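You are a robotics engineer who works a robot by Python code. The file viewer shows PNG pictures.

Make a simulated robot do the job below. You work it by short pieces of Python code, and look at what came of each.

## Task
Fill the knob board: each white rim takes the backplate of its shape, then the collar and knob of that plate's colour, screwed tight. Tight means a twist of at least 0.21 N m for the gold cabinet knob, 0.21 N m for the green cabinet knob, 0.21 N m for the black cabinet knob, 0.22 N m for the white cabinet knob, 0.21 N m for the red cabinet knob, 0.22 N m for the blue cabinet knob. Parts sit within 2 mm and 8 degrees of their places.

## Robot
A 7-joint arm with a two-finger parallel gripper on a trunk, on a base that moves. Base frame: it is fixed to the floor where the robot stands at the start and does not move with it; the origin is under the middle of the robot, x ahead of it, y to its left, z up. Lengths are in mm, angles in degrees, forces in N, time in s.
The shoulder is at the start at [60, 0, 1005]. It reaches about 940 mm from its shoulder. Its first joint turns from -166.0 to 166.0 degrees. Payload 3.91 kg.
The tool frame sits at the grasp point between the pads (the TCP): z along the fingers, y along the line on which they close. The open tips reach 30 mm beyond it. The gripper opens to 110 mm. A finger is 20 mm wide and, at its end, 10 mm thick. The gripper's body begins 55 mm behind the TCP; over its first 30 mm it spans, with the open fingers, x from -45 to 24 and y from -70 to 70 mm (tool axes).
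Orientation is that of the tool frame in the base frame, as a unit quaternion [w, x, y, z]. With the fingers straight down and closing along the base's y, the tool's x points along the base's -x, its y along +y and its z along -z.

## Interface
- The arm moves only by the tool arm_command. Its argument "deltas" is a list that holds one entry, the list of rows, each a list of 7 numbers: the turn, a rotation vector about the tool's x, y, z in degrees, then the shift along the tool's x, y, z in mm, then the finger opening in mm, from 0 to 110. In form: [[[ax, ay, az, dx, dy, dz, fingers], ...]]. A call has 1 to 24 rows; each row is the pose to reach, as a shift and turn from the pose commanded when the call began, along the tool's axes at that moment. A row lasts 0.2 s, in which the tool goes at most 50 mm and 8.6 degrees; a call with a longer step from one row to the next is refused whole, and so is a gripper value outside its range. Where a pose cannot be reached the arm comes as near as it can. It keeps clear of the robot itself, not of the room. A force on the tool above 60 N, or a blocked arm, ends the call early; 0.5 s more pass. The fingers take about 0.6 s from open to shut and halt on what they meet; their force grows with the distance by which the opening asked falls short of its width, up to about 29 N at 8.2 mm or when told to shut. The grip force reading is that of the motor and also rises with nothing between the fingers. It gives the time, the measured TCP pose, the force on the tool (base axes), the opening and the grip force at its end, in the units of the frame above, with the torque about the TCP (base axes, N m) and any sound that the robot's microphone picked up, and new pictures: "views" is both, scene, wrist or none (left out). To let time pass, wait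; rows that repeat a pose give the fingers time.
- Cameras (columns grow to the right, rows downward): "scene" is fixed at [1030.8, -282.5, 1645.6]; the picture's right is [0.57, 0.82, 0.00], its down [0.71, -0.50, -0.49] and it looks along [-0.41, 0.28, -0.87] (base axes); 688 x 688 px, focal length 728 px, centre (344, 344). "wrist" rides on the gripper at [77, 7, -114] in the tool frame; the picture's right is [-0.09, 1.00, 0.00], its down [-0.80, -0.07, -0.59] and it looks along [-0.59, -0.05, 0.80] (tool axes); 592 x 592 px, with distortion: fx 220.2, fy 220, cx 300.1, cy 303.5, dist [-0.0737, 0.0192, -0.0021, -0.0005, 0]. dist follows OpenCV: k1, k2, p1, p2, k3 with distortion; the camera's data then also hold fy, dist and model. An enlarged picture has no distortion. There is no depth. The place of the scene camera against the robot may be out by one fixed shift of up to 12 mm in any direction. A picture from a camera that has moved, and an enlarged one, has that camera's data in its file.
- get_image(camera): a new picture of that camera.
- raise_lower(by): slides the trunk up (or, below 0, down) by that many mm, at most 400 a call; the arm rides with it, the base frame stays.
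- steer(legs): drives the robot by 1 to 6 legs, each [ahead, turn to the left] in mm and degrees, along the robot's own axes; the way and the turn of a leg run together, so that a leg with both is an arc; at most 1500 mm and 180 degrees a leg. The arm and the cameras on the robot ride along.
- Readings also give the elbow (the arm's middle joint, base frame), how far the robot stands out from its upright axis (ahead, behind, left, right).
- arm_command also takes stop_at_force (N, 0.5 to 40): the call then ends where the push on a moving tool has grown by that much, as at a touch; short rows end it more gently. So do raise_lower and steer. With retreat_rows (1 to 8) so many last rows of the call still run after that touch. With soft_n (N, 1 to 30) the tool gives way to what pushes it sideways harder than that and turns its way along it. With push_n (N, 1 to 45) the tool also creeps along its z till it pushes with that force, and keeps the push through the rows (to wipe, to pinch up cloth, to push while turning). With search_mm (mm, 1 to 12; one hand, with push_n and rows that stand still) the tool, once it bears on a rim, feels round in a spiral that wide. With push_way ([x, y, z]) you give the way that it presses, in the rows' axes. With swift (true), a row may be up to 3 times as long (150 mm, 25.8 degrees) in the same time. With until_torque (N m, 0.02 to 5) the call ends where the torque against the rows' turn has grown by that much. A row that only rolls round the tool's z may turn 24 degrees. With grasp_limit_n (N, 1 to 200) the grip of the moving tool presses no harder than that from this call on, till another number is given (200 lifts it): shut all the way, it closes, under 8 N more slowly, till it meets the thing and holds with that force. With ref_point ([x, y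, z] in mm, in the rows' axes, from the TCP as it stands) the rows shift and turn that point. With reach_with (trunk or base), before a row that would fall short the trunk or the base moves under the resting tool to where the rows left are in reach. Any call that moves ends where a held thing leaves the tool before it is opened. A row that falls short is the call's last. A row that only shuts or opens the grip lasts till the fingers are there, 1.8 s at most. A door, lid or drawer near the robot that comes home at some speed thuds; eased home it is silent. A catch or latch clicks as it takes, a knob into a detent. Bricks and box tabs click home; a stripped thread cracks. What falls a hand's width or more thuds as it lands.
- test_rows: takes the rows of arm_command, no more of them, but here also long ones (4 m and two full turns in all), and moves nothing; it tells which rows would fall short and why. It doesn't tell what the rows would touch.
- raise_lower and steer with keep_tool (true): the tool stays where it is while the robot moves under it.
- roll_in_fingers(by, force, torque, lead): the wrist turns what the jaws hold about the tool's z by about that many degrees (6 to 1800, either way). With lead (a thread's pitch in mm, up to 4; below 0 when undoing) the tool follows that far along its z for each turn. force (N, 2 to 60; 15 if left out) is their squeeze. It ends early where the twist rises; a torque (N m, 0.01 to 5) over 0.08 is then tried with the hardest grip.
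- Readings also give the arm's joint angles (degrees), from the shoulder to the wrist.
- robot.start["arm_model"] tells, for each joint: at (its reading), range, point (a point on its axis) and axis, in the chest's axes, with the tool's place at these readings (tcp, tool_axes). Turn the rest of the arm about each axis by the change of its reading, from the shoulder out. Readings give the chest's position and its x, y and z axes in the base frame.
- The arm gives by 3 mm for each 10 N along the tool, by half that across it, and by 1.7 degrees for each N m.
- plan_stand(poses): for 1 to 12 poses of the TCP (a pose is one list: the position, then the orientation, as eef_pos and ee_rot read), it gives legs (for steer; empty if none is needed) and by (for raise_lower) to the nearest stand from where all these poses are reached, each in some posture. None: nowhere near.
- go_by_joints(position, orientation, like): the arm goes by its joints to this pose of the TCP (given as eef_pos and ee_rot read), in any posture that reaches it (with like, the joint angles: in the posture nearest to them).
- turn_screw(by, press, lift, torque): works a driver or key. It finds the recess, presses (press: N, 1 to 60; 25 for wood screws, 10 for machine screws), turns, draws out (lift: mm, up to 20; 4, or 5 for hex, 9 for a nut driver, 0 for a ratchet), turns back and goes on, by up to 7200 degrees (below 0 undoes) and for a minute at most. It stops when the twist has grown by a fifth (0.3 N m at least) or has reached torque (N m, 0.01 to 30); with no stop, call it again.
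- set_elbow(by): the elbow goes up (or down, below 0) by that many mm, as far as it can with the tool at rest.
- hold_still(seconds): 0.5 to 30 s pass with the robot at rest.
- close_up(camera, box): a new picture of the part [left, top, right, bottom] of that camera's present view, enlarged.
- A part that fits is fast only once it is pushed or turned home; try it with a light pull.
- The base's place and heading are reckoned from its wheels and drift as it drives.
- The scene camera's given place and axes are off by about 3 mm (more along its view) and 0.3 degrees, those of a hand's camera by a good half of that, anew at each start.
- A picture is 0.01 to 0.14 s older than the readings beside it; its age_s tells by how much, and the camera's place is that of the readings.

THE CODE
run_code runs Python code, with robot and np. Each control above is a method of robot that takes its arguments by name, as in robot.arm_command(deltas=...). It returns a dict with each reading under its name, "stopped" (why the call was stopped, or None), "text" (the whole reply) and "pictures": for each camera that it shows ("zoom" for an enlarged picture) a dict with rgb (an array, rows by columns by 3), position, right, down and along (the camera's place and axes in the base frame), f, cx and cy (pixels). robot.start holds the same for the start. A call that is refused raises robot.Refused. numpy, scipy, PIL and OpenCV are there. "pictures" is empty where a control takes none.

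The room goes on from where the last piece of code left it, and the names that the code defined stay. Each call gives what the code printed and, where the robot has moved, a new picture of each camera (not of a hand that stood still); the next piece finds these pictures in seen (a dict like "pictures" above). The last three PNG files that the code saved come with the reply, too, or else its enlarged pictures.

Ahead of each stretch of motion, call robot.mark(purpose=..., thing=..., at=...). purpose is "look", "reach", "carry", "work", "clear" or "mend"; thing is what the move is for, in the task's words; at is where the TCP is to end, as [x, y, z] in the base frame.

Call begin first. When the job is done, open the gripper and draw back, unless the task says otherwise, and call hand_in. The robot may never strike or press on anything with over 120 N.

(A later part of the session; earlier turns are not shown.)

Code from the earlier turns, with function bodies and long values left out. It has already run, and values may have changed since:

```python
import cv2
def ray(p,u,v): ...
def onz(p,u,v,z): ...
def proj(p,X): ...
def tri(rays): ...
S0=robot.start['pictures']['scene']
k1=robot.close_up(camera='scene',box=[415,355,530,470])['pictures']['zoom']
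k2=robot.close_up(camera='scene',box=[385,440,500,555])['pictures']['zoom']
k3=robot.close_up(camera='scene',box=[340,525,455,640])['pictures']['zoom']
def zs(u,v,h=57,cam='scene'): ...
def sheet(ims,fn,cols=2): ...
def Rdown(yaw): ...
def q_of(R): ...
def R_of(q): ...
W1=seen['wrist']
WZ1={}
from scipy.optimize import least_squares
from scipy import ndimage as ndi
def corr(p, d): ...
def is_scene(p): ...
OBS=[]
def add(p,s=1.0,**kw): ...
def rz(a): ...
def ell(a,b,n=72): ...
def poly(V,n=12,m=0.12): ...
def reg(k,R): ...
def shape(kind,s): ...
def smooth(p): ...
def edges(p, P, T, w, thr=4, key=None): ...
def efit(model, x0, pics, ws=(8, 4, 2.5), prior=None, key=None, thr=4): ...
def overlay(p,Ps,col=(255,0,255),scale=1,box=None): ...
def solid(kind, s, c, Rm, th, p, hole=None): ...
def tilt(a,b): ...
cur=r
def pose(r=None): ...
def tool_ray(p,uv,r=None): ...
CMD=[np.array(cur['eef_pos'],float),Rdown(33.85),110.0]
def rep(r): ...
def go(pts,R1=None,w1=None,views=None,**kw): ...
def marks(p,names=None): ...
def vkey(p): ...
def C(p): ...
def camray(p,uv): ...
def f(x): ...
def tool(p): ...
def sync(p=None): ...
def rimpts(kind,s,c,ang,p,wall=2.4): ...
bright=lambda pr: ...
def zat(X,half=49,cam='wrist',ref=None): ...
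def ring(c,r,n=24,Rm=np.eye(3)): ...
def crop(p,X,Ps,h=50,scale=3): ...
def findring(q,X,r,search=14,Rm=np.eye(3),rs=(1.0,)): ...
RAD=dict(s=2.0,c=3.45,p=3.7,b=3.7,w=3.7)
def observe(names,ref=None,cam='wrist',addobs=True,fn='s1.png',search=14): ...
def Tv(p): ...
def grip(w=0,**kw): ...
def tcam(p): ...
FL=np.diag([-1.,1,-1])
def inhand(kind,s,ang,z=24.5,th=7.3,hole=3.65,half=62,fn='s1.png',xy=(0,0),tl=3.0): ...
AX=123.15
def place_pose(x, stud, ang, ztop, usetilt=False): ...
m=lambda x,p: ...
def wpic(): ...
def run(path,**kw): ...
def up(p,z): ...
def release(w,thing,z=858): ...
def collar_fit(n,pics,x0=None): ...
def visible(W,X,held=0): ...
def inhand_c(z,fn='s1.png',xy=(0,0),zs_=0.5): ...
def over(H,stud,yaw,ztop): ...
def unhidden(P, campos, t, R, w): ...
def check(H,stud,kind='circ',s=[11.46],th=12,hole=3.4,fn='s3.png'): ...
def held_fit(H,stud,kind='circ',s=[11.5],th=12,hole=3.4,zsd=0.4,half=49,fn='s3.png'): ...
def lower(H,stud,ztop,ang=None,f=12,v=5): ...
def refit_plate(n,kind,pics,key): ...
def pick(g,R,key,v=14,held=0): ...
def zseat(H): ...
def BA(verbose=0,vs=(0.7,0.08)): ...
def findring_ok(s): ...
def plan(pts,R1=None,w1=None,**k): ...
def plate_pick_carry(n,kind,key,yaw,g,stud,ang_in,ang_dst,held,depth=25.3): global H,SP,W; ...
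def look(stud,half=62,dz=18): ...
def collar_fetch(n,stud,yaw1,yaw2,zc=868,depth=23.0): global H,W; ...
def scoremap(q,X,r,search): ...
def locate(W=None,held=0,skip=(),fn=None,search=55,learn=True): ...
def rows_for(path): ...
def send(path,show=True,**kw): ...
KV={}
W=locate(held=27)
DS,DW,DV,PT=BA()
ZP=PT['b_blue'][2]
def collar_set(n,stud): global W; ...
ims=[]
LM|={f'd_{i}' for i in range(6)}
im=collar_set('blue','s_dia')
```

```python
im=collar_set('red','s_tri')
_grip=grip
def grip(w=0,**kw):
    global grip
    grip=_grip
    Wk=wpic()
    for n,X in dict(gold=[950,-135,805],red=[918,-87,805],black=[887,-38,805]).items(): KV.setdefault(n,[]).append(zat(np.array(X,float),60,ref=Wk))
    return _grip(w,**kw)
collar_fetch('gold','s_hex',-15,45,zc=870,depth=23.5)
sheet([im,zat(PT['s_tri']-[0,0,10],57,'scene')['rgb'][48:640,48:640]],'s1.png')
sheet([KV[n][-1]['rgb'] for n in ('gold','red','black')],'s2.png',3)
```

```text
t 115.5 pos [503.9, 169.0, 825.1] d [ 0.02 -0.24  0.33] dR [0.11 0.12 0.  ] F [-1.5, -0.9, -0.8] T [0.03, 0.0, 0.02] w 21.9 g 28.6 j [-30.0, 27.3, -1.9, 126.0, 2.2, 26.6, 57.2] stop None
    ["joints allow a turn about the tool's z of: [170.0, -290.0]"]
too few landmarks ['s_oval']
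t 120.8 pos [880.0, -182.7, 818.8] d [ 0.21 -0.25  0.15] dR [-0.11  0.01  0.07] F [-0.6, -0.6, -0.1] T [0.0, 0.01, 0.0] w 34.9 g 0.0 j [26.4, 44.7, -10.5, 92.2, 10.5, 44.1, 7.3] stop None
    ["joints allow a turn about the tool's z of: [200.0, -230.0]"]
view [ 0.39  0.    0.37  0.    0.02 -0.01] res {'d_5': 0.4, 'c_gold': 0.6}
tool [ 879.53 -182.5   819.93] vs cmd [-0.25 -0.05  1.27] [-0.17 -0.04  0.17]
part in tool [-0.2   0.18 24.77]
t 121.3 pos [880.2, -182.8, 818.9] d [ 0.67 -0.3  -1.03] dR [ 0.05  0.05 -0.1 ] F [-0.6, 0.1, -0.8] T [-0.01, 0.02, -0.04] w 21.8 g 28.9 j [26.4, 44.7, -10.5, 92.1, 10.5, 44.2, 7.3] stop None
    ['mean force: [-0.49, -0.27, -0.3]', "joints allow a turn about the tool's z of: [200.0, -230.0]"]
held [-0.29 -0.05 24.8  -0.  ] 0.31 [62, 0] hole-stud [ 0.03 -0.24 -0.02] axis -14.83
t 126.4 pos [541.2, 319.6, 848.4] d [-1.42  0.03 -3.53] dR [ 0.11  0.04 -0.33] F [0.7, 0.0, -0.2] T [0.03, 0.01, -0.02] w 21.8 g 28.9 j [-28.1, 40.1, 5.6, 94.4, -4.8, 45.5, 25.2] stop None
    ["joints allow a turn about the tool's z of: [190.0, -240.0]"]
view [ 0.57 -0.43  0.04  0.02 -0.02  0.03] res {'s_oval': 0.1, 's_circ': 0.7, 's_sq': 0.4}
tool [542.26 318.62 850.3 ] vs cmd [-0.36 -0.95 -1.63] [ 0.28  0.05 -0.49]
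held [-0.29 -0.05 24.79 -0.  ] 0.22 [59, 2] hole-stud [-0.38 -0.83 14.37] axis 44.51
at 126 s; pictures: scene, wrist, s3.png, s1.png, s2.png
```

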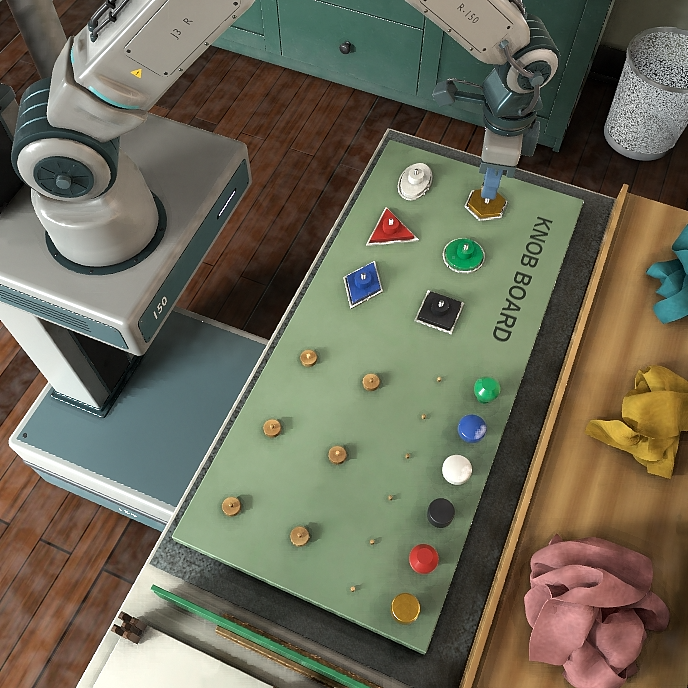

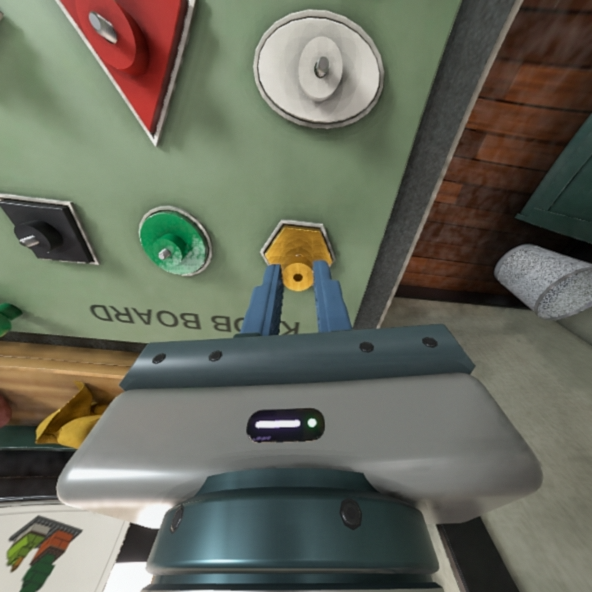

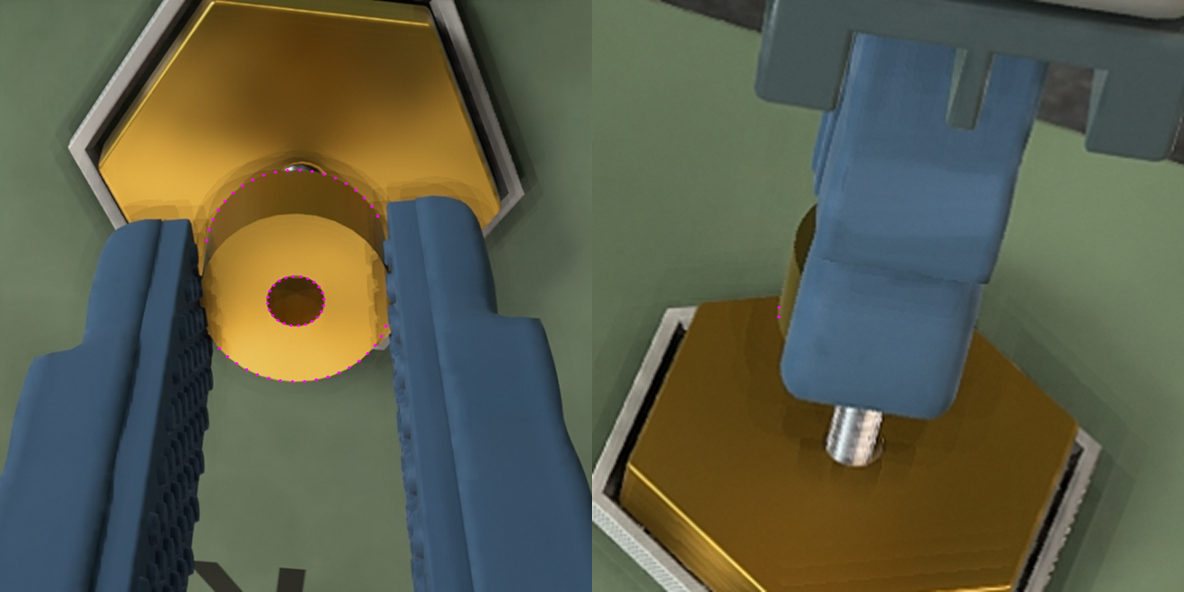

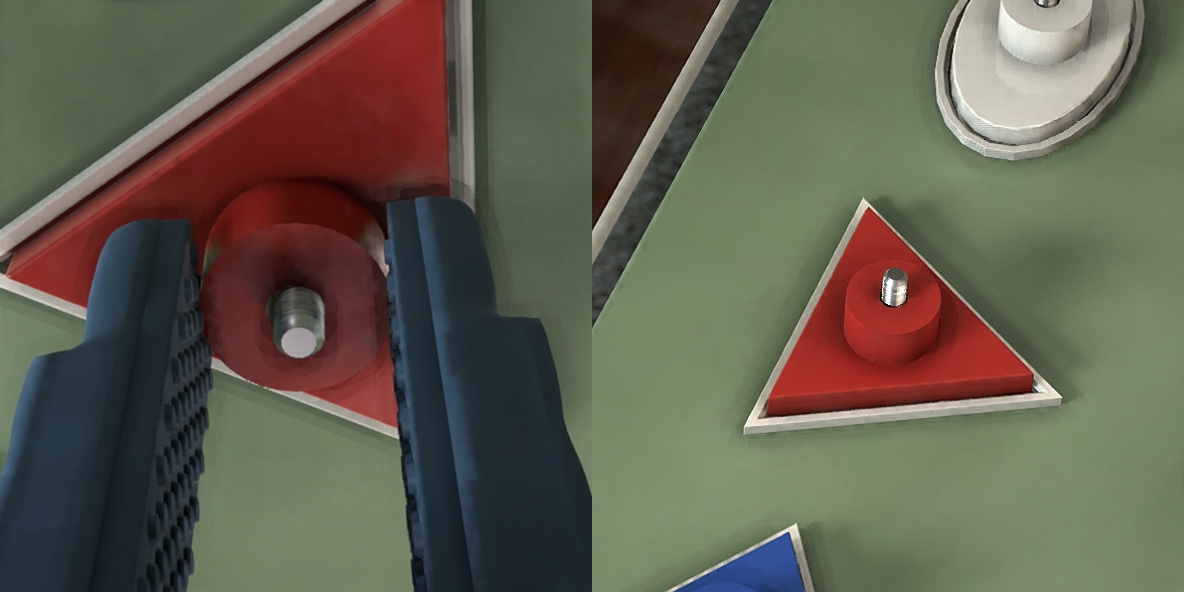

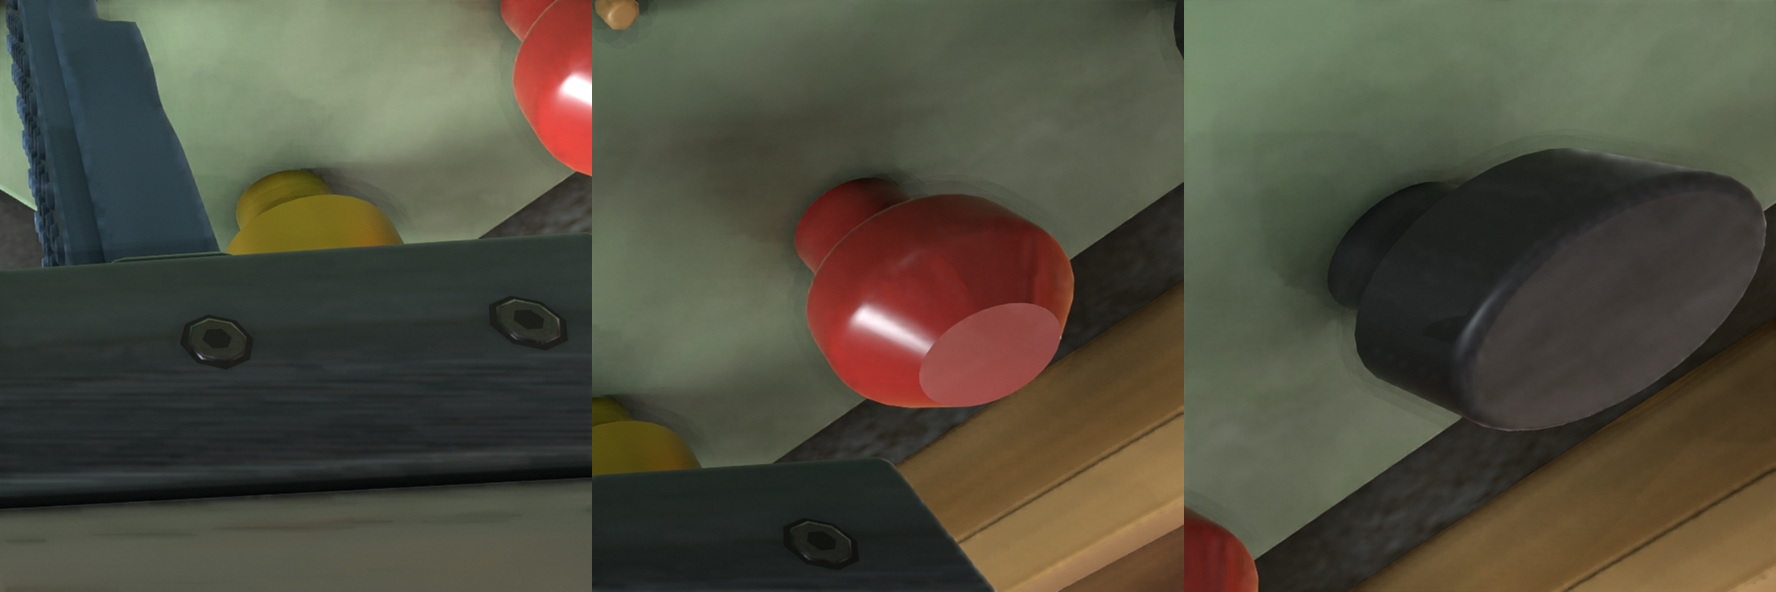

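```python
ZB=ZP-8;print('board',ZB)
print(tri([ray(C(k1),442,175),ray(C(WZ1['f']),482,433)]),tri([ray(C(k3),508,186),ray(C(KV['red'][-1]),398,354)]),tri([ray(C(k2),339,425),ray(C(KV['black'][0]),335,330)]))
TH=np.linspace(0,2*np.pi,60,endpoint=False);AZ=np.linspace(0,2*np.pi,360,endpoint=False)
def profile(kind,s):
    if kind=='cyl': R,z0,z1,c=s;return [(R,z0),(R,z1-c),(R-0.29*c,z1-0.29*c),(R-c,z1)]
    if kind=='ball': R,z0,z1,z2,z3,rt=s;return [(9,z0),(R,z1),(R,z2),(rt,z3)]
    if kind=='mush': R,z0,z1,z2,z3,z4=s;return [(9,z0),(R,z1),(R,z2),(R-0.6,z2+0.6*(z3-z2)),(R-2,z3),(R*0.5,z3+0.7*(z4-z3)),(0.5,z4)]
def sil(prof,c,Rm,p):
    P=np.concatenate([np.c_[r*np.cos(AZ),r*np.sin(AZ),np.full(len(AZ),z)] for r,z in prof])@Rm.T+c
    uv=proj(p,P);D=np.c_[np.cos(TH),np.sin(TH)];i=np.argmax(uv@D.T,0)
    return P[i],-np.sin(TH)[:,None]*p['right']+np.cos(TH)[:,None]*p['down']
def basearc(c,r,Rm,p,prof):
    P,T=ell(r,r,36);Pw=P@Rm.T+c
    near=np.sum((P@Rm.T)*(p['position']-Pw),1)>0.15*r*np.linalg.norm(p['position']-c)
    hull=cv2.convexHull(proj(p,sil(prof,c,Rm,p)[0]).astype(np.float32))
    out=np.array([cv2.pointPolygonTest(hull,(float(u),float(v)),True)<-5 for u,v in proj(p,Pw)])
    return Pw,T@Rm.T,near&out
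def knobmodel(kind,s,c,rs,Rm,p):
    prof=profile(kind,s);P,T=sil(prof,c,Rm,p);Pb,Tb,ok=basearc(c,rs,Rm,p,prof)
    P=np.r_[P,Pb];T=np.r_[T,Tb];ok=np.r_[np.ones(len(TH),bool),ok]
    if kind=='ball':
        h,ht=ell(s[5],s[5],36);P=np.r_[P,(h+[0,0,s[4]])@Rm.T+c];T=np.r_[T,ht@Rm.T];ok=np.r_[ok,np.ones(36,bool)]
    return P,T,ok
KN=dict(green=('ball',[17,15,25,29,42,9],k1,(432,205),[WZ1['f'],KV['side1'][1]]),
 red=('ball',[16.5,15,25,29,42,9],k3,(503,204),[KV['red'][-1]]),
 blue=('mush',[18,17,20,28,30,33],k1,(343,441),[WZ1['f'],KV['side1'][0]]),
 white=('mush',[18,17,20,28,30,33],k2,(431,178),[WZ1['f'],KV['side1'][0],KV['white'][0]]),
 black=('cyl',[15.5,14,33,2],k2,(335,437),[WZ1['f'],KV['black'][0],KV['black'][1]]),
 gold=('cyl',[16,14,33,2],k3,(391,502),[KV['gold'][0]]))
KF={};ims=[]
for n,(kind,s,sp,uv,ws_) in KN.items():
    c=onz(C(sp),*uv,ZB+25);pics=[C(sp)]+[C(w) for w in ws_]
    m=lambda x,p:knobmodel(kind,x[3:],np.r_[x[:2],ZB],x[2],np.eye(3),p)
    x,e,cnt=efit(m,[*c[:2],9,*s],pics,ws=(16,10,6,3),prior=[2,2,1]+[2]*len(s));KF[n]=x;print(n,x,round(e,2),cnt)
    for p in (pics[0],pics[-1]):
        o=m(x,p);u,v=proj(p,np.r_[x[:2],ZB+22])[0];N=p['rgb'].shape[0];h=200 if p is pics[-1] else 133;u=int(np.clip(u,h,N-h));v=int(np.clip(v,h,N-h))
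        ims.append(cv2.resize(overlay(p,[o[0][o[2]]],box=[u-h,v-h,u+h,v+h]),(400,400)))
sheet(ims,'s1.png',4)
```

```text
board 783.114987072193
(array([793.25, 113.19, 821.43]), [0.03448763307064392, 0.034487633070608925]) (array([919.58, -80.65, 820.59]), [0.11614870093422176, 0.1161487009343337]) (array([888.14, -32.31, 815.15]), [0.5049691899987119, 0.5049691899987582])
green [793.35 113.23   8.94  15.59  13.5   18.95  29.52  37.97   8.97] 0.34 [106, 104, 91]
red [919.77 -80.87   9.09  15.53  15.    18.62  29.9   37.8    8.99] 0.3 [87, 107]
blue [824.96  64.67   8.9   17.27  17.    17.32  25.95  28.78  33.09] 0.46 [60, 63, 74]
white [856.48  16.23   8.86  17.32  17.    17.36  25.78  28.91  32.61] 0.36 [60, 64, 74, 60]
black [888.14 -32.31   9.    15.36  14.78  31.36   0.94] 0.55 [59, 67, 73, 71]
gold [ 951.46 -129.48    9.01   15.41   14.79   33.22    3.44] 0.19 [60, 41]
at 126 s; pictures: s1.png
```

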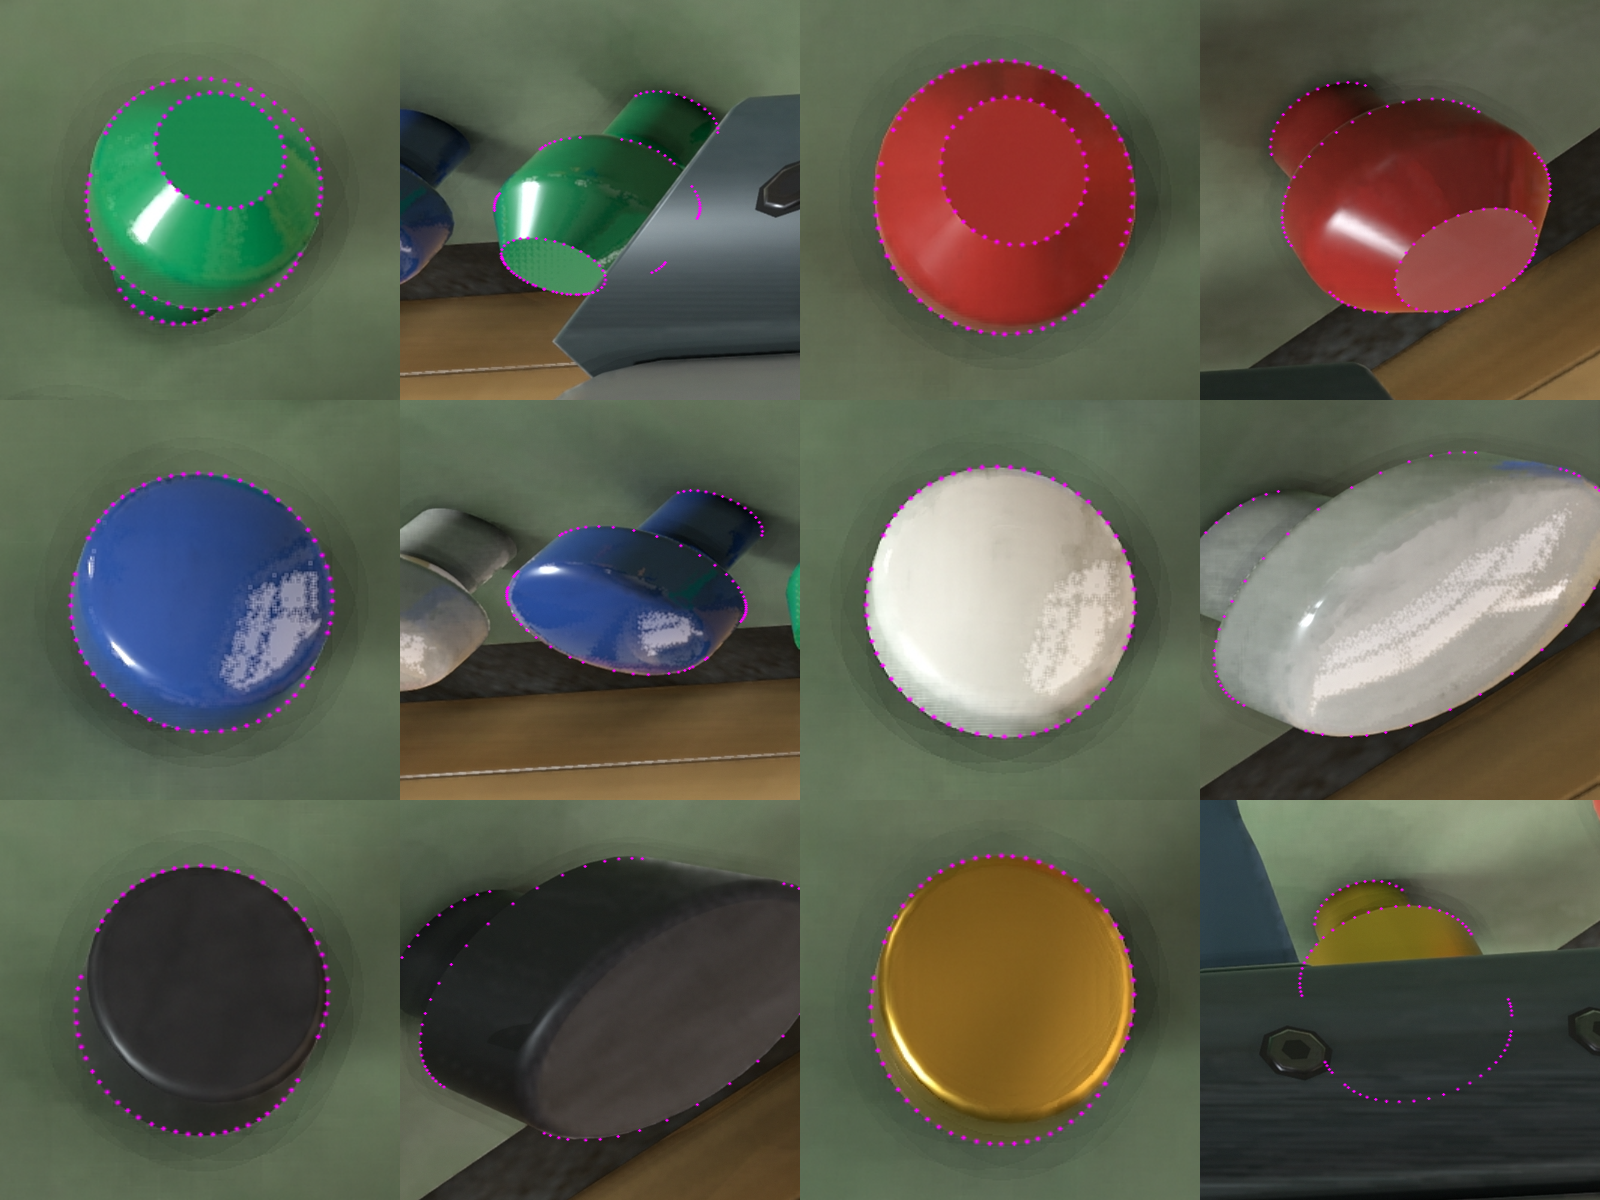

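```python
im=collar_set('gold','s_hex')
KF['gold'][3:]=[15.4,14.8,31.8,1.5];KF['black'][3:]=[15.4,14.8,31.8,1.5]
KD=40.0
def knob_hover(n,yaw=123):
    global W
    g=np.r_[KF[n][:2],ZB+KD]
    robot.mark(purpose='reach',thing=n+' cabinet knob',at=list(g))
    zc=ZCL
    r=go([up(CMD[0],zc),up(g,zc),up(g,ZB+38+30+8)],Rdown(yaw),2*KF[n][3]+12,v=42,blend=22,rot_span=(0.12,0.95),w_span=(0.3,0.8))
    W=locate(fn='s2.png');return g
ZCL=878
g=knob_hover('green')
sheet([im,zat(PT['s_hex']-[0,0,10],57,'scene')['rgb'][48:640,48:640]],'s1.png')
def knob_fit(n,c,scene=True,zsd=0.3,fn='s3.png',ws=(14,8,4,2.5),tl=0.01):
    # c: the knob's base centre in the tool frame
    t,R=CMD[0],CMD[1];Rw=R.as_matrix();kind=KN[n][0];s=KF[n][3:]
    qw=tcam(zat(t+Rw@(c-[0,0,18]),49));qw.update(position=t+Rw@qw['position'],right=Rw@qw['right'],down=Rw@qw['down'],along=Rw@qw['along'])
    pics=[qw]+([C(zat(t+Rw@(c-[0,0,18]),57,'scene'))] if scene else [])
    gm=lambda x,p:knobmodel(kind,s,t+Rw@x[:3],KF[n][2],Rw@tilt(x[3],x[4])@FL,p)
    x0=np.r_[c,0,0];ok={}
    for p in pics:
        o=gm(x0,p);ok[id(p)]=o[2]&unhid2(o[0],p['position'],t,R,cur['width'])
    m=lambda x,p:(*gm(x,p)[:2],ok[id(p)])
    x,e,cnt=efit(m,x0,pics,ws=ws,prior=[2,2,zsd*0.3,tl,tl])
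    print('knob in tool',x,round(e,2),cnt,'base at',t+Rw@x[:3])
    if fn: sheet([overlay(qw,[m(x,qw)[0][ok[id(qw)]]])]+[overlay(p,[m(x,p)[0][ok[id(p)]]],box=[196,196,492,492],scale=2) for p in pics[1:]],fn)
    return x[:3]
def unhid2(P,campos,t,R,w):
    Pt=R.inv().apply(P-t);d=R.inv().apply(campos-t)-Pt;L=np.linalg.norm(d,axis=1);d/=L[:,None]
    S=Pt[:,None]+np.linspace(0,150,151)[None,:,None]*d[:,None];x,y,z=S[...,0],np.abs(S[...,1]),S[...,2]
    fin=(np.abs(x)<11)&(y>w/2-0.3)&(y<w/2+np.where(z<5,18,12))&(z<31)&(z>-45)
    body=(z<-42)&(z>-95)&(np.abs(x)<22)&(y<52)|(z<-55)&(z>-95)&(x>-46)&(x<0)&(y<14)
    return ~np.any(fin|body,1)
c=knob_fit('green',CMD[1].inv().apply(np.r_[KF['green'][:2],ZB]-CMD[0]),scene=False)
```

```text
t 128.1 pos [544.1, 320.8, 826.4] d [ 1.41  1.16 -1.01] dR [-0.15  0.06  0.26] F [-0.2, 0.8, 0.1] T [-0.03, 0.0, -0.04] w 21.8 g 29.2 j [-28.4, 42.5, 5.3, 94.2, -5.3, 43.6, 25.3] stop None
    ["joints allow a turn about the tool's z of: [190.0, -240.0]"]
view [-0.78 -0.32 -0.86  0.02 -0.01 -0.03] res {'s_oval': 0.2, 's_circ': 0.1}
tool [542.9  320.05 827.85] vs cmd [0.22 0.41 0.44] [-0.04  0.02  0.28]
t 131.8 pos [794.2, 113.3, 859.1] d [ 0.85  0.07 -0.01] dR [-0.31 -0.09  0.03] F [0.1, -0.2, 0.0] T [0.02, 0.01, 0.0] w 42.7 g 0.1 j [17.2, 42.5, 22.5, 91.4, -19.9, 50.1, -76.2] stop None
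    ["joints allow a turn about the tool's z of: [300.0, -120.0]"]
too few landmarks ['d_1']
knob in tool [-0.81  0.57 77.28  0.   -0.  ] 0.24 [86] base at [792.43 113.6  781.83]
at 132 s; pictures: scene, wrist, s1.png, s3.png
```

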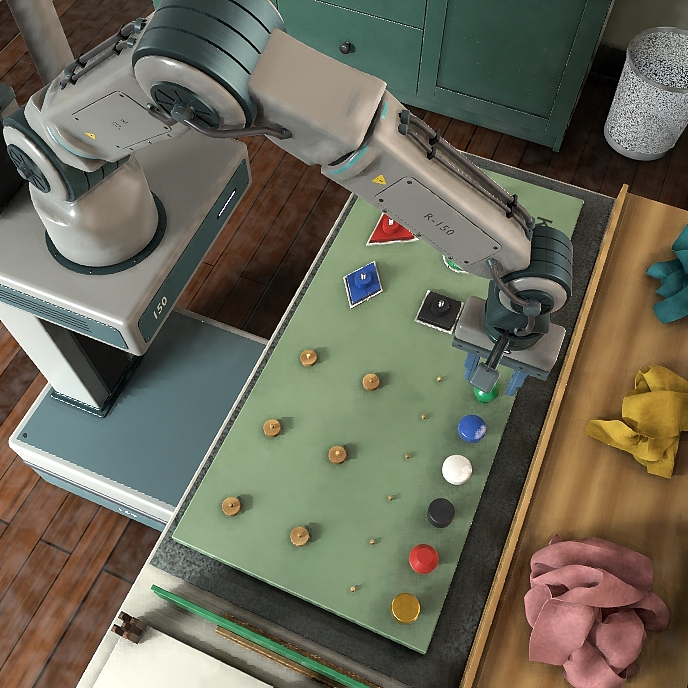

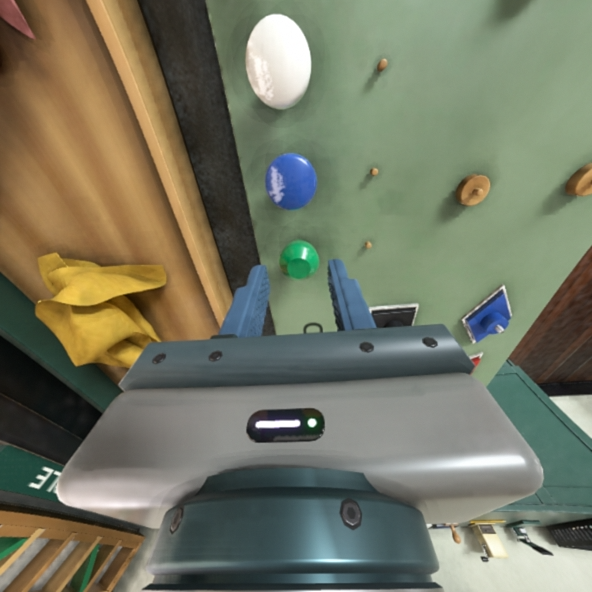

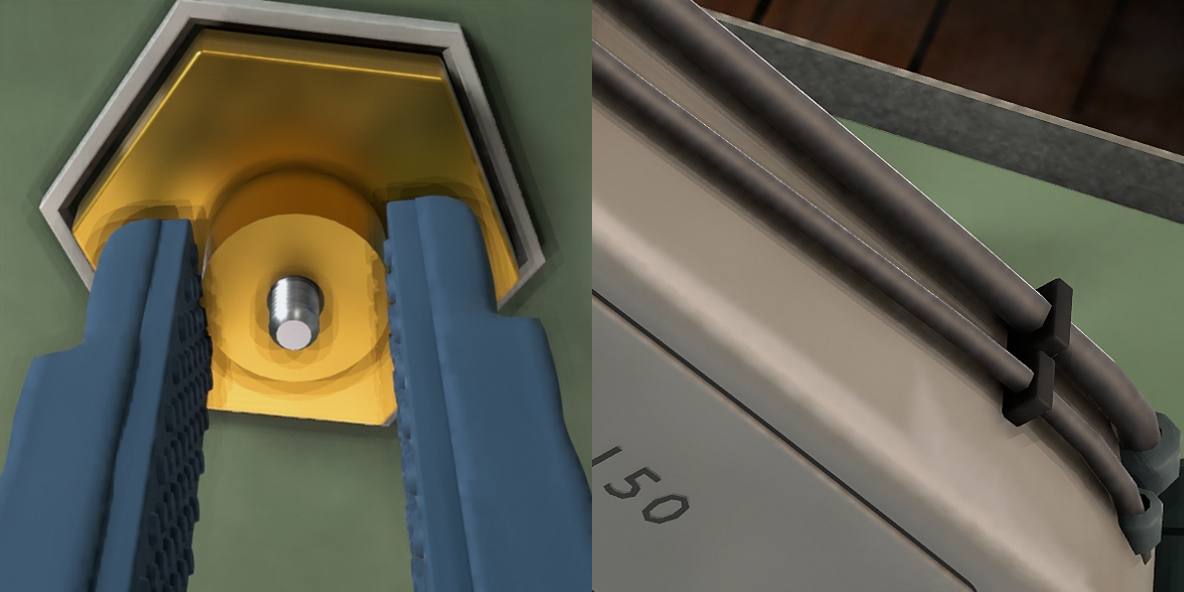

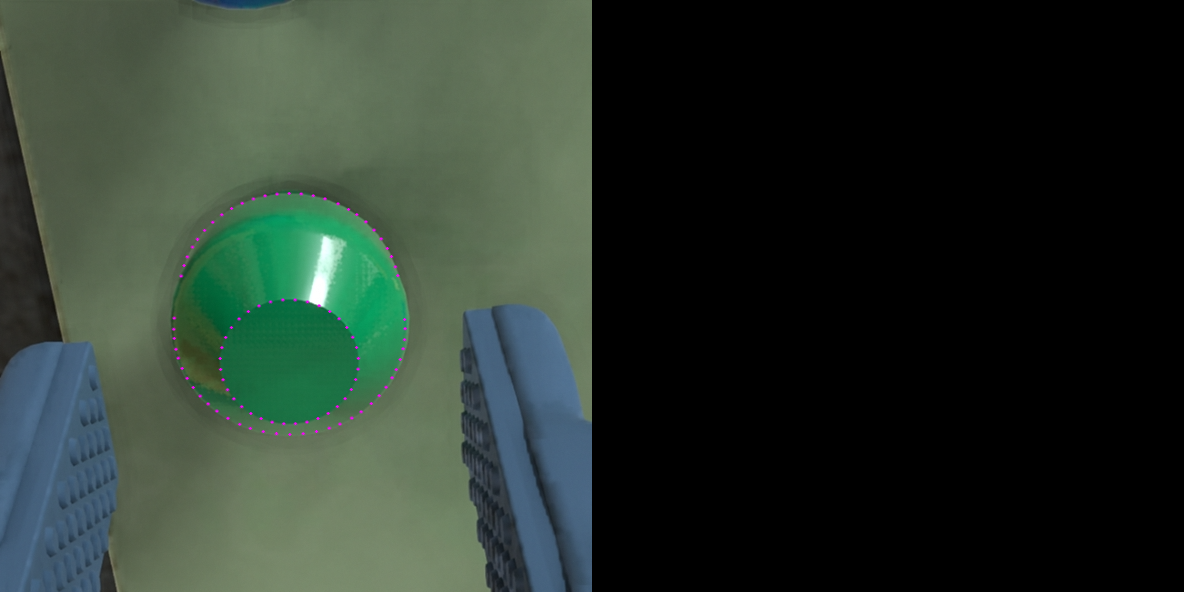

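```python
KPOS={n:np.r_[KF[n][:2],ZB] for n in KF}   # where each knob stands now
def locate_k(W=None,skip=(),held=0,fn='s2.png'):
    W=W or wpic();items=[];t,R=tool(W);c0=CMD[0].copy()
    for n,c in KPOS.items():
        if n not in skip and visible(W,c+[0,0,24],held) and np.linalg.norm(c-W['position'])<260: items.append((n,zat(c+[0,0,22],52,ref=W)))
    for n in sorted(LM):
        if n not in skip and visible(W,PT[n],held) and np.linalg.norm(PT[n]-W['position'])<260: items.append((n,zat(PT[n],ref=W)))
    items=sorted(items,key=lambda it:np.linalg.norm((KPOS[it[0]] if it[0] in KPOS else PT[it[0]])-W['position']))[:7]
    def mod(n,q):
        if n in KPOS:
            P,T,ok=knobmodel(KN[n][0],KF[n][3:],KPOS[n],KF[n][2],np.eye(3),q)
        else:
            P,T=ell(RAD[n[0]],RAD[n[0]],36);P=P+PT[n];ok=np.ones(36,bool)
        return P,T,ok&unhid2(P,q['position'],t,R,cur['width'])
    M=[mod(n,corr(z,DW)) for n,z in items]
    # coarse joint search over the view's shift
    a_=np.arange(-3,3.01,0.2);G=np.stack(np.meshgrid(a_,a_,a_),-1).reshape(-1,3);tot=-0.03*np.sum(G**2,1);sr=54
    for (n,z),(P,T,ok) in zip(items,M):
        q=corr(z,DW);im=smooth(q);gx=ndi.sobel(im,1)/8;gy=ndi.sobel(im,0)/8;P,T=P[ok][::2],T[ok][::2]
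        if len(P)<4: continue
        uv=proj(q,P);tt=proj(q,P+0.01*T/np.linalg.norm(T,axis=1)[:,None])-uv;tt/=np.linalg.norm(tt,axis=1)[:,None];nr=np.c_[tt[:,1],-tt[:,0]]
        b_=np.arange(-sr,sr+.1,1.5);D=np.stack(np.meshgrid(b_,b_),-1).reshape(-1,2);Gg=uv[None]+D[:,None]-0.5;cs=[Gg[...,1],Gg[...,0]]
        g_=np.sqrt(sum((ndi.map_coordinates(gx[...,k],cs,order=1)*nr[:,0]+ndi.map_coordinates(gy[...,k],cs,order=1)*nr[:,1])**2 for k in range(3)))
        sm=ndi.maximum_filter(np.mean(np.log1p(g_/2),1).reshape(len(b_),-1),3);X=P.mean(0);u0=proj(q,X)[0]
        J=np.stack([proj(corr(z,DW+np.eye(6)[k]),X)[0]-u0 for k in range(3)]);o=(G@J+sr)/1.5
        tot=tot+ndi.map_coordinates(sm,[o[:,1],o[:,0]],order=1,cval=float(np.median(sm)))
    d=np.r_[G[np.argmax(tot)],0,0,0]
    for w in (7,4,3):
        E=[]
        for (n,z),(P,T,ok) in zip(items,M):
            e,nr,o2=edges(corr(z,DW+d),P,T,w);o2&=ok;E.append((z,P[o2],e[o2],nr[o2]))
        f=lambda d:np.r_[np.concatenate([np.sum((proj(corr(z,DW+d),P)-e)*nr,1)/4 for z,P,e,nr in E if len(P)]),d[:3]/0.8,d[3:]/0.1]
        s=least_squares(f,d,loss='soft_l1',f_scale=0.4);d=s.x
    res={n:round(float(np.median(np.abs(np.sum((proj(corr(z,DW+d),P)-e)*nr,1)))),1) if len(P) else None for (n,_),(z,P,e,nr) in zip(items,E)}
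    print('view',d,res)
    if fn: sheet([cv2.resize(overlay(corr(z,DW+d),[P[ok]]),(400,400),interpolation=cv2.INTER_AREA) for (n,z),(P,T,ok) in zip(items,M)],fn,4)
    if np.linalg.norm(d[:3])>4 or np.linalg.norm(d[3:])>0.5: print('REJECTED');return None
    DV[vkey(W)]=d;R0=CMD[1];CMD[0],CMD[1]=Tv(W);print('tool',CMD[0],'vs cmd',CMD[0]-c0,(CMD[1]*R0.inv()).as_rotvec(degrees=True));return W
W=locate_k()
```

```text
view [ 1.32  1.11 -0.75 -0.01 -0.13  0.04] {'blue': 0.6, 'white': 0.4, 'green': 0.5, 'd_1': 0.4}
tool [794.09 113.3  859.65] vs cmd [0.74 0.07 0.54] [-0.16 -0.03 -0.13]
at 132 s; pictures: s2.png
```

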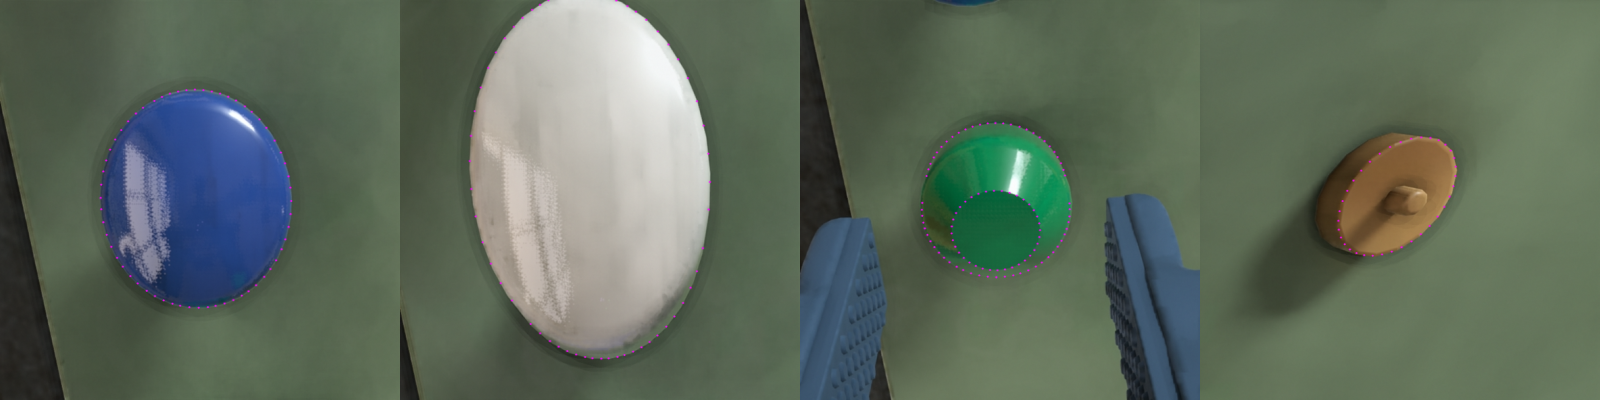

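```python
def knob_pick(n,g,yaw=123):
    global W
    send(plan([g],Rdown(yaw),None,v=14,nmin=3,rot_span=(0,0.7)),show=False)
    W=locate_k(fn=None);c=CMD[1].inv().apply(KPOS[n]-CMD[0]);print('knob base in tool',c)
    assert abs(c[2]-KD)<2.5 and np.hypot(*c[:2])<2
    r=grip(0);KPOS.pop(n)
    return knob_fit(n,np.array([c[0],0,c[2]]),scene=False,zsd=0.1,ws=(8,4,2.5))
c=knob_pick('green',g)
p=PT['s_circ']+[0,0,4]-Rdown(205).apply(c)
path=plan([up(CMD[0],895),up(p,895),p],Rdown(205),None,v=38,blend=20,rot_span=(0.15,0.92));print(len(path),robot.test_rows(deltas=[rows_for(path)])['text'])
```

```text
view [ 0.57 -1.46 -0.12  0.02 -0.08  0.  ] {'blue': 0.7, 'white': 0.4, 'green': 0.6, 'd_1': 0.6}
tool [792.87 113.82 823.  ] vs cmd [-0.48  0.59 -0.11] [-0.18 -0.02 -0.16]
knob base in tool [ 0.64 -0.14 39.89]
t 133.5 pos [792.2, 115.0, 822.7] d [-0.67  1.18 -0.3 ] dR [-0.07  0.03  0.44] F [-0.6, 0.1, 0.0] T [0.0, 0.0, 0.01] w 30.7 g 28.8 j [16.3, 45.7, 21.2, 92.2, -21.3, 46.2, -75.2] stop None
    ['mean force: [-0.03, 0.17, 0.12]', "joints allow a turn about the tool's z of: [300.0, -120.0]"]
knob in tool [ 0.44 -0.05 40.3   0.   -0.  ] 0.26 [84] base at [793.16 113.35 782.71]
15 every row is in reach
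at 134 s; pictures: scene, wrist, s3.png
```

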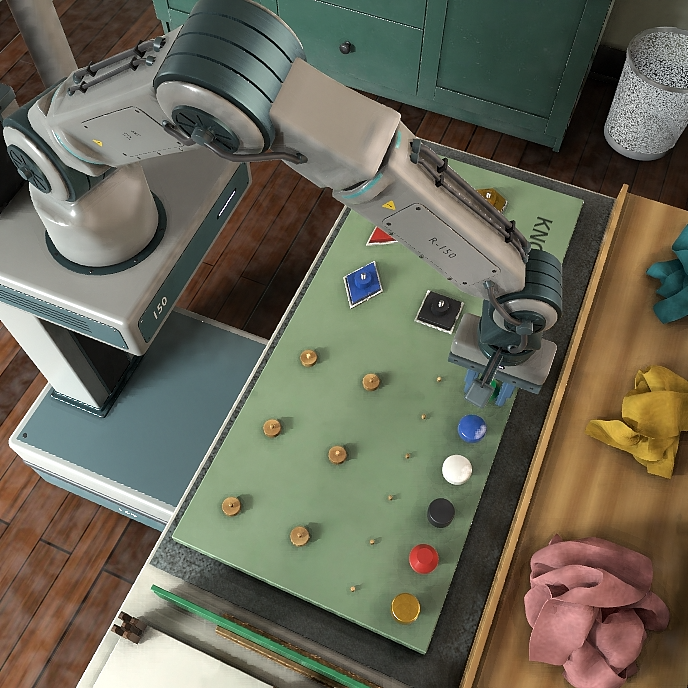

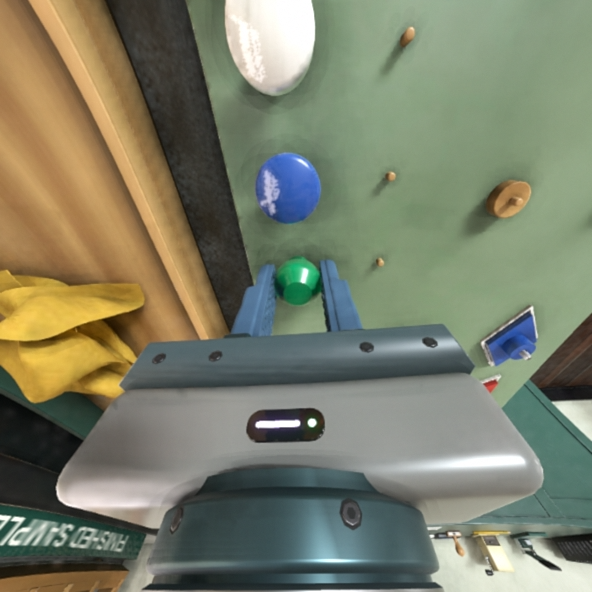

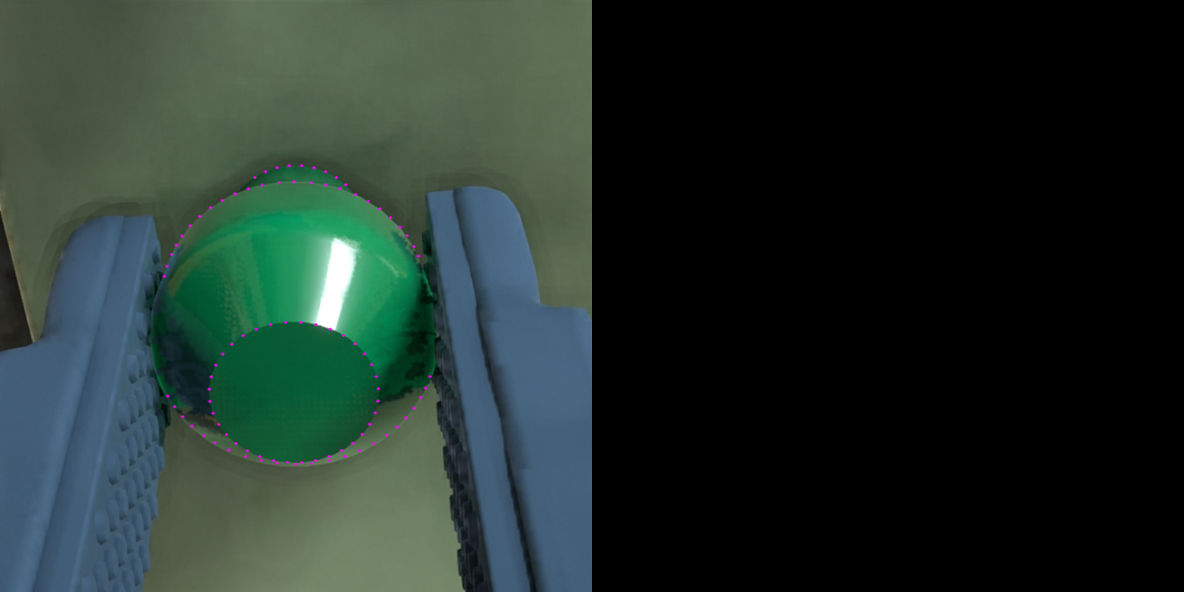

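```python
def knob_carry(n,stud,c,yaw,zc):
    global W
    p=PT[stud]+[0,0,4.5]-Rdown(yaw).apply(c)
    robot.mark(purpose='carry',thing=n+' cabinet knob',at=list(p-[0,0,6]))
    r=go([up(CMD[0],zc),up(p,zc),p],Rdown(yaw),None,v=38,blend=20,rot_span=(0.15,0.92))
    LM.discard(stud)
    W=locate(held=18,fn='s2.png')
    c2=knob_fit(n,c,scene=True,zsd=0.15,ws=(6,4,2.5));print('base-stud',CMD[0]+CMD[1].apply(c2)-PT[stud]);return c2
c=knob_carry('green','s_circ',np.array([0.55,0,40.1]),205,882)
```

```text
t 136.8 pos [599.4, 231.9, 855.5] d [-0.33  0.22 -0.24] dR [0.   0.   0.29] F [-0.2, 0.3, 0.7] T [-0.03, -0.01, 0.0] w 30.7 g 29.2 j [9.7, 41.9, 43.2, 105.0, -37.6, 48.4, -119.0] stop None
    ["joints allow a turn about the tool's z of: [360.0, -70.0]"]
view [ 1.03 -0.58 -0.39  0.03  0.05 -0.01] res {'s_sq': 0.3, 's_hex': 0.1}
tool [599.69 231.61 856.23] vs cmd [-0.03 -0.07  0.5 ] [ 0.02 -0.1   0.28]
knob in tool [ 0.59 -0.06 40.12  0.   -0.  ] 0.54 [82, 20] base at [600.27 231.93 816.12]
base-stud [0.04 0.01 4.98]
at 137 s; pictures: scene, wrist, s2.png, s3.png
```

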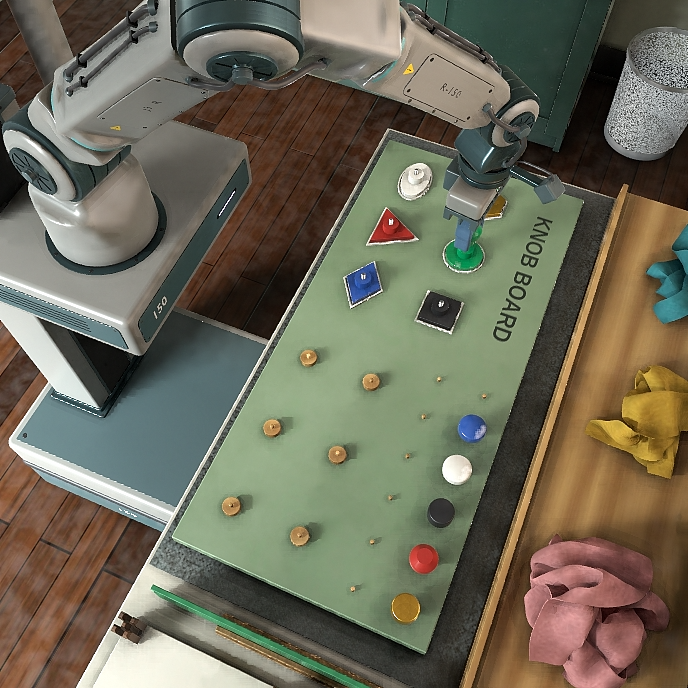

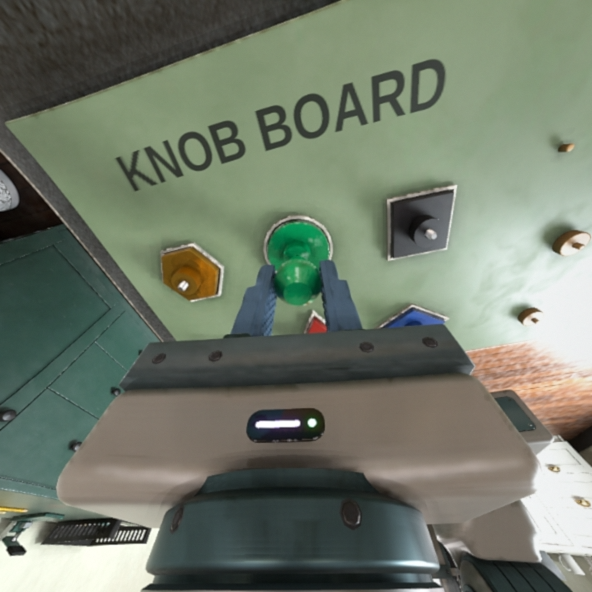

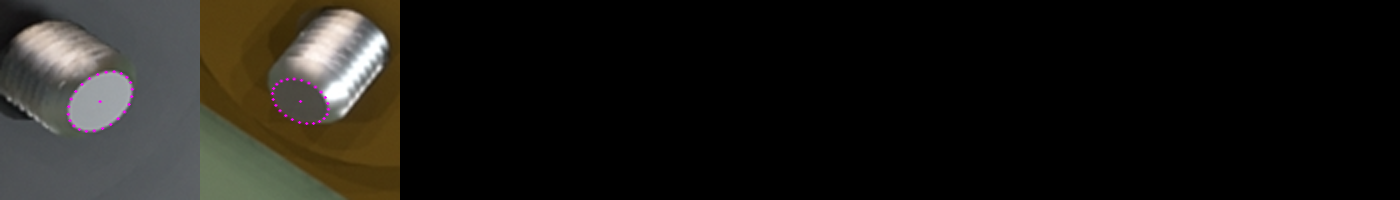

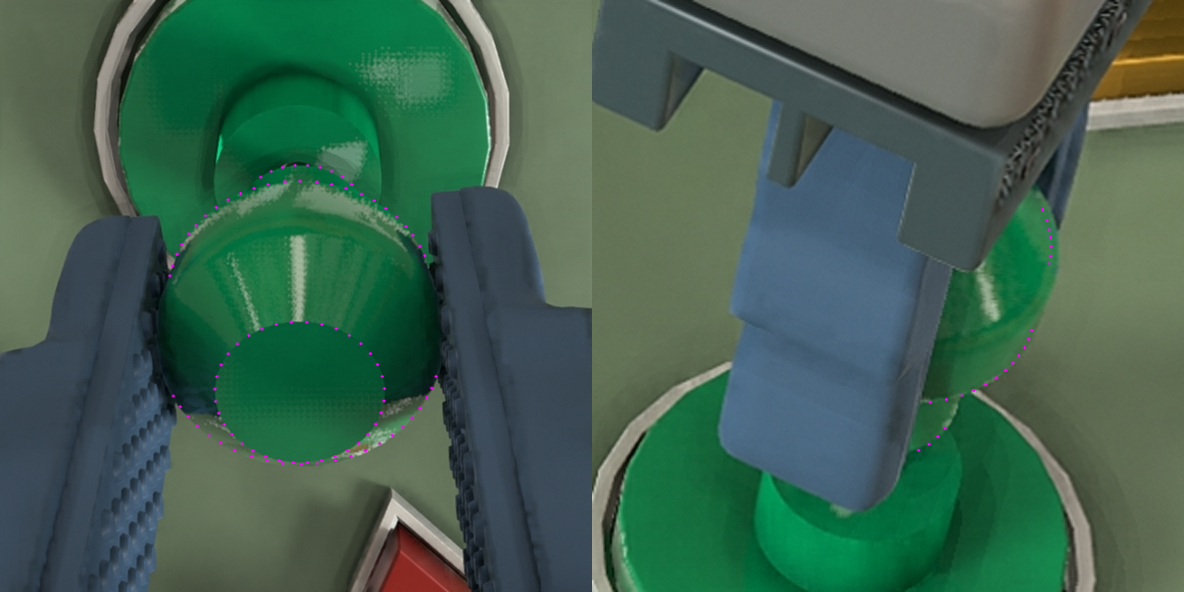

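```python
def yaw_of(R):
    m_=R.as_matrix();return np.degrees(np.arctan2(-m_[1,0],-m_[0,0]))
def knob_touch(stud,c,f=5,depth=6):
    R=Rdown(yaw_of(CMD[1]));p=PT[stud]-R.apply(c);z0=CMD[0][2]-1.5;zs_=list(np.arange(z0,p[2]-depth,-1.5))
    return send([(up(p,z),R,0) for z in zs_],stop_at_force=f)
r=knob_touch('s_circ',c)
W=locate(held=18)
c2=knob_fit('green',c,scene=True,zsd=0.15,ws=(6,4,2.5));print('base-stud',CMD[0]+CMD[1].apply(c2)-PT['s_circ'])
```

```text
t 138.8 pos [597.7, 231.5, 847.3] d [-2.02 -0.1   0.  ] dR [ 0.   0.  -0.1] F [0.8, -0.5, 0.2] T [-0.02, -0.02, 0.03] w 30.7 g 28.9 j [9.1, 42.7, 42.4, 105.2, -38.3, 47.5, -118.4] stop stopped in row 7: the force on the tool changed by as much as was asked; the commanded pose now lies on the row's line, as far along as the tool got
    ["joints allow a turn about the tool's z of: [360.0, -70.0]", "stopped in row 7: the force on the tool changed by as much as was asked; the commanded pose now lies on the row's line, as far along as the tool got"]
view [ 0.92 -0.33  0.45  0.02  0.04  0.02] res {'s_sq': 0.1, 's_hex': 0.4}
tool [599.54 231.73 847.3 ] vs cmd [-0.18  0.13 -0.  ] [-0.11  0.   -0.1 ]
knob in tool [ 0.64 -0.06 40.14 -0.    0.  ] 0.34 [80, 23] base at [600.1  231.98 807.15]
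base-stud [-0.13  0.07 -3.98]
at 139 s; pictures: scene, wrist, s3.png
```

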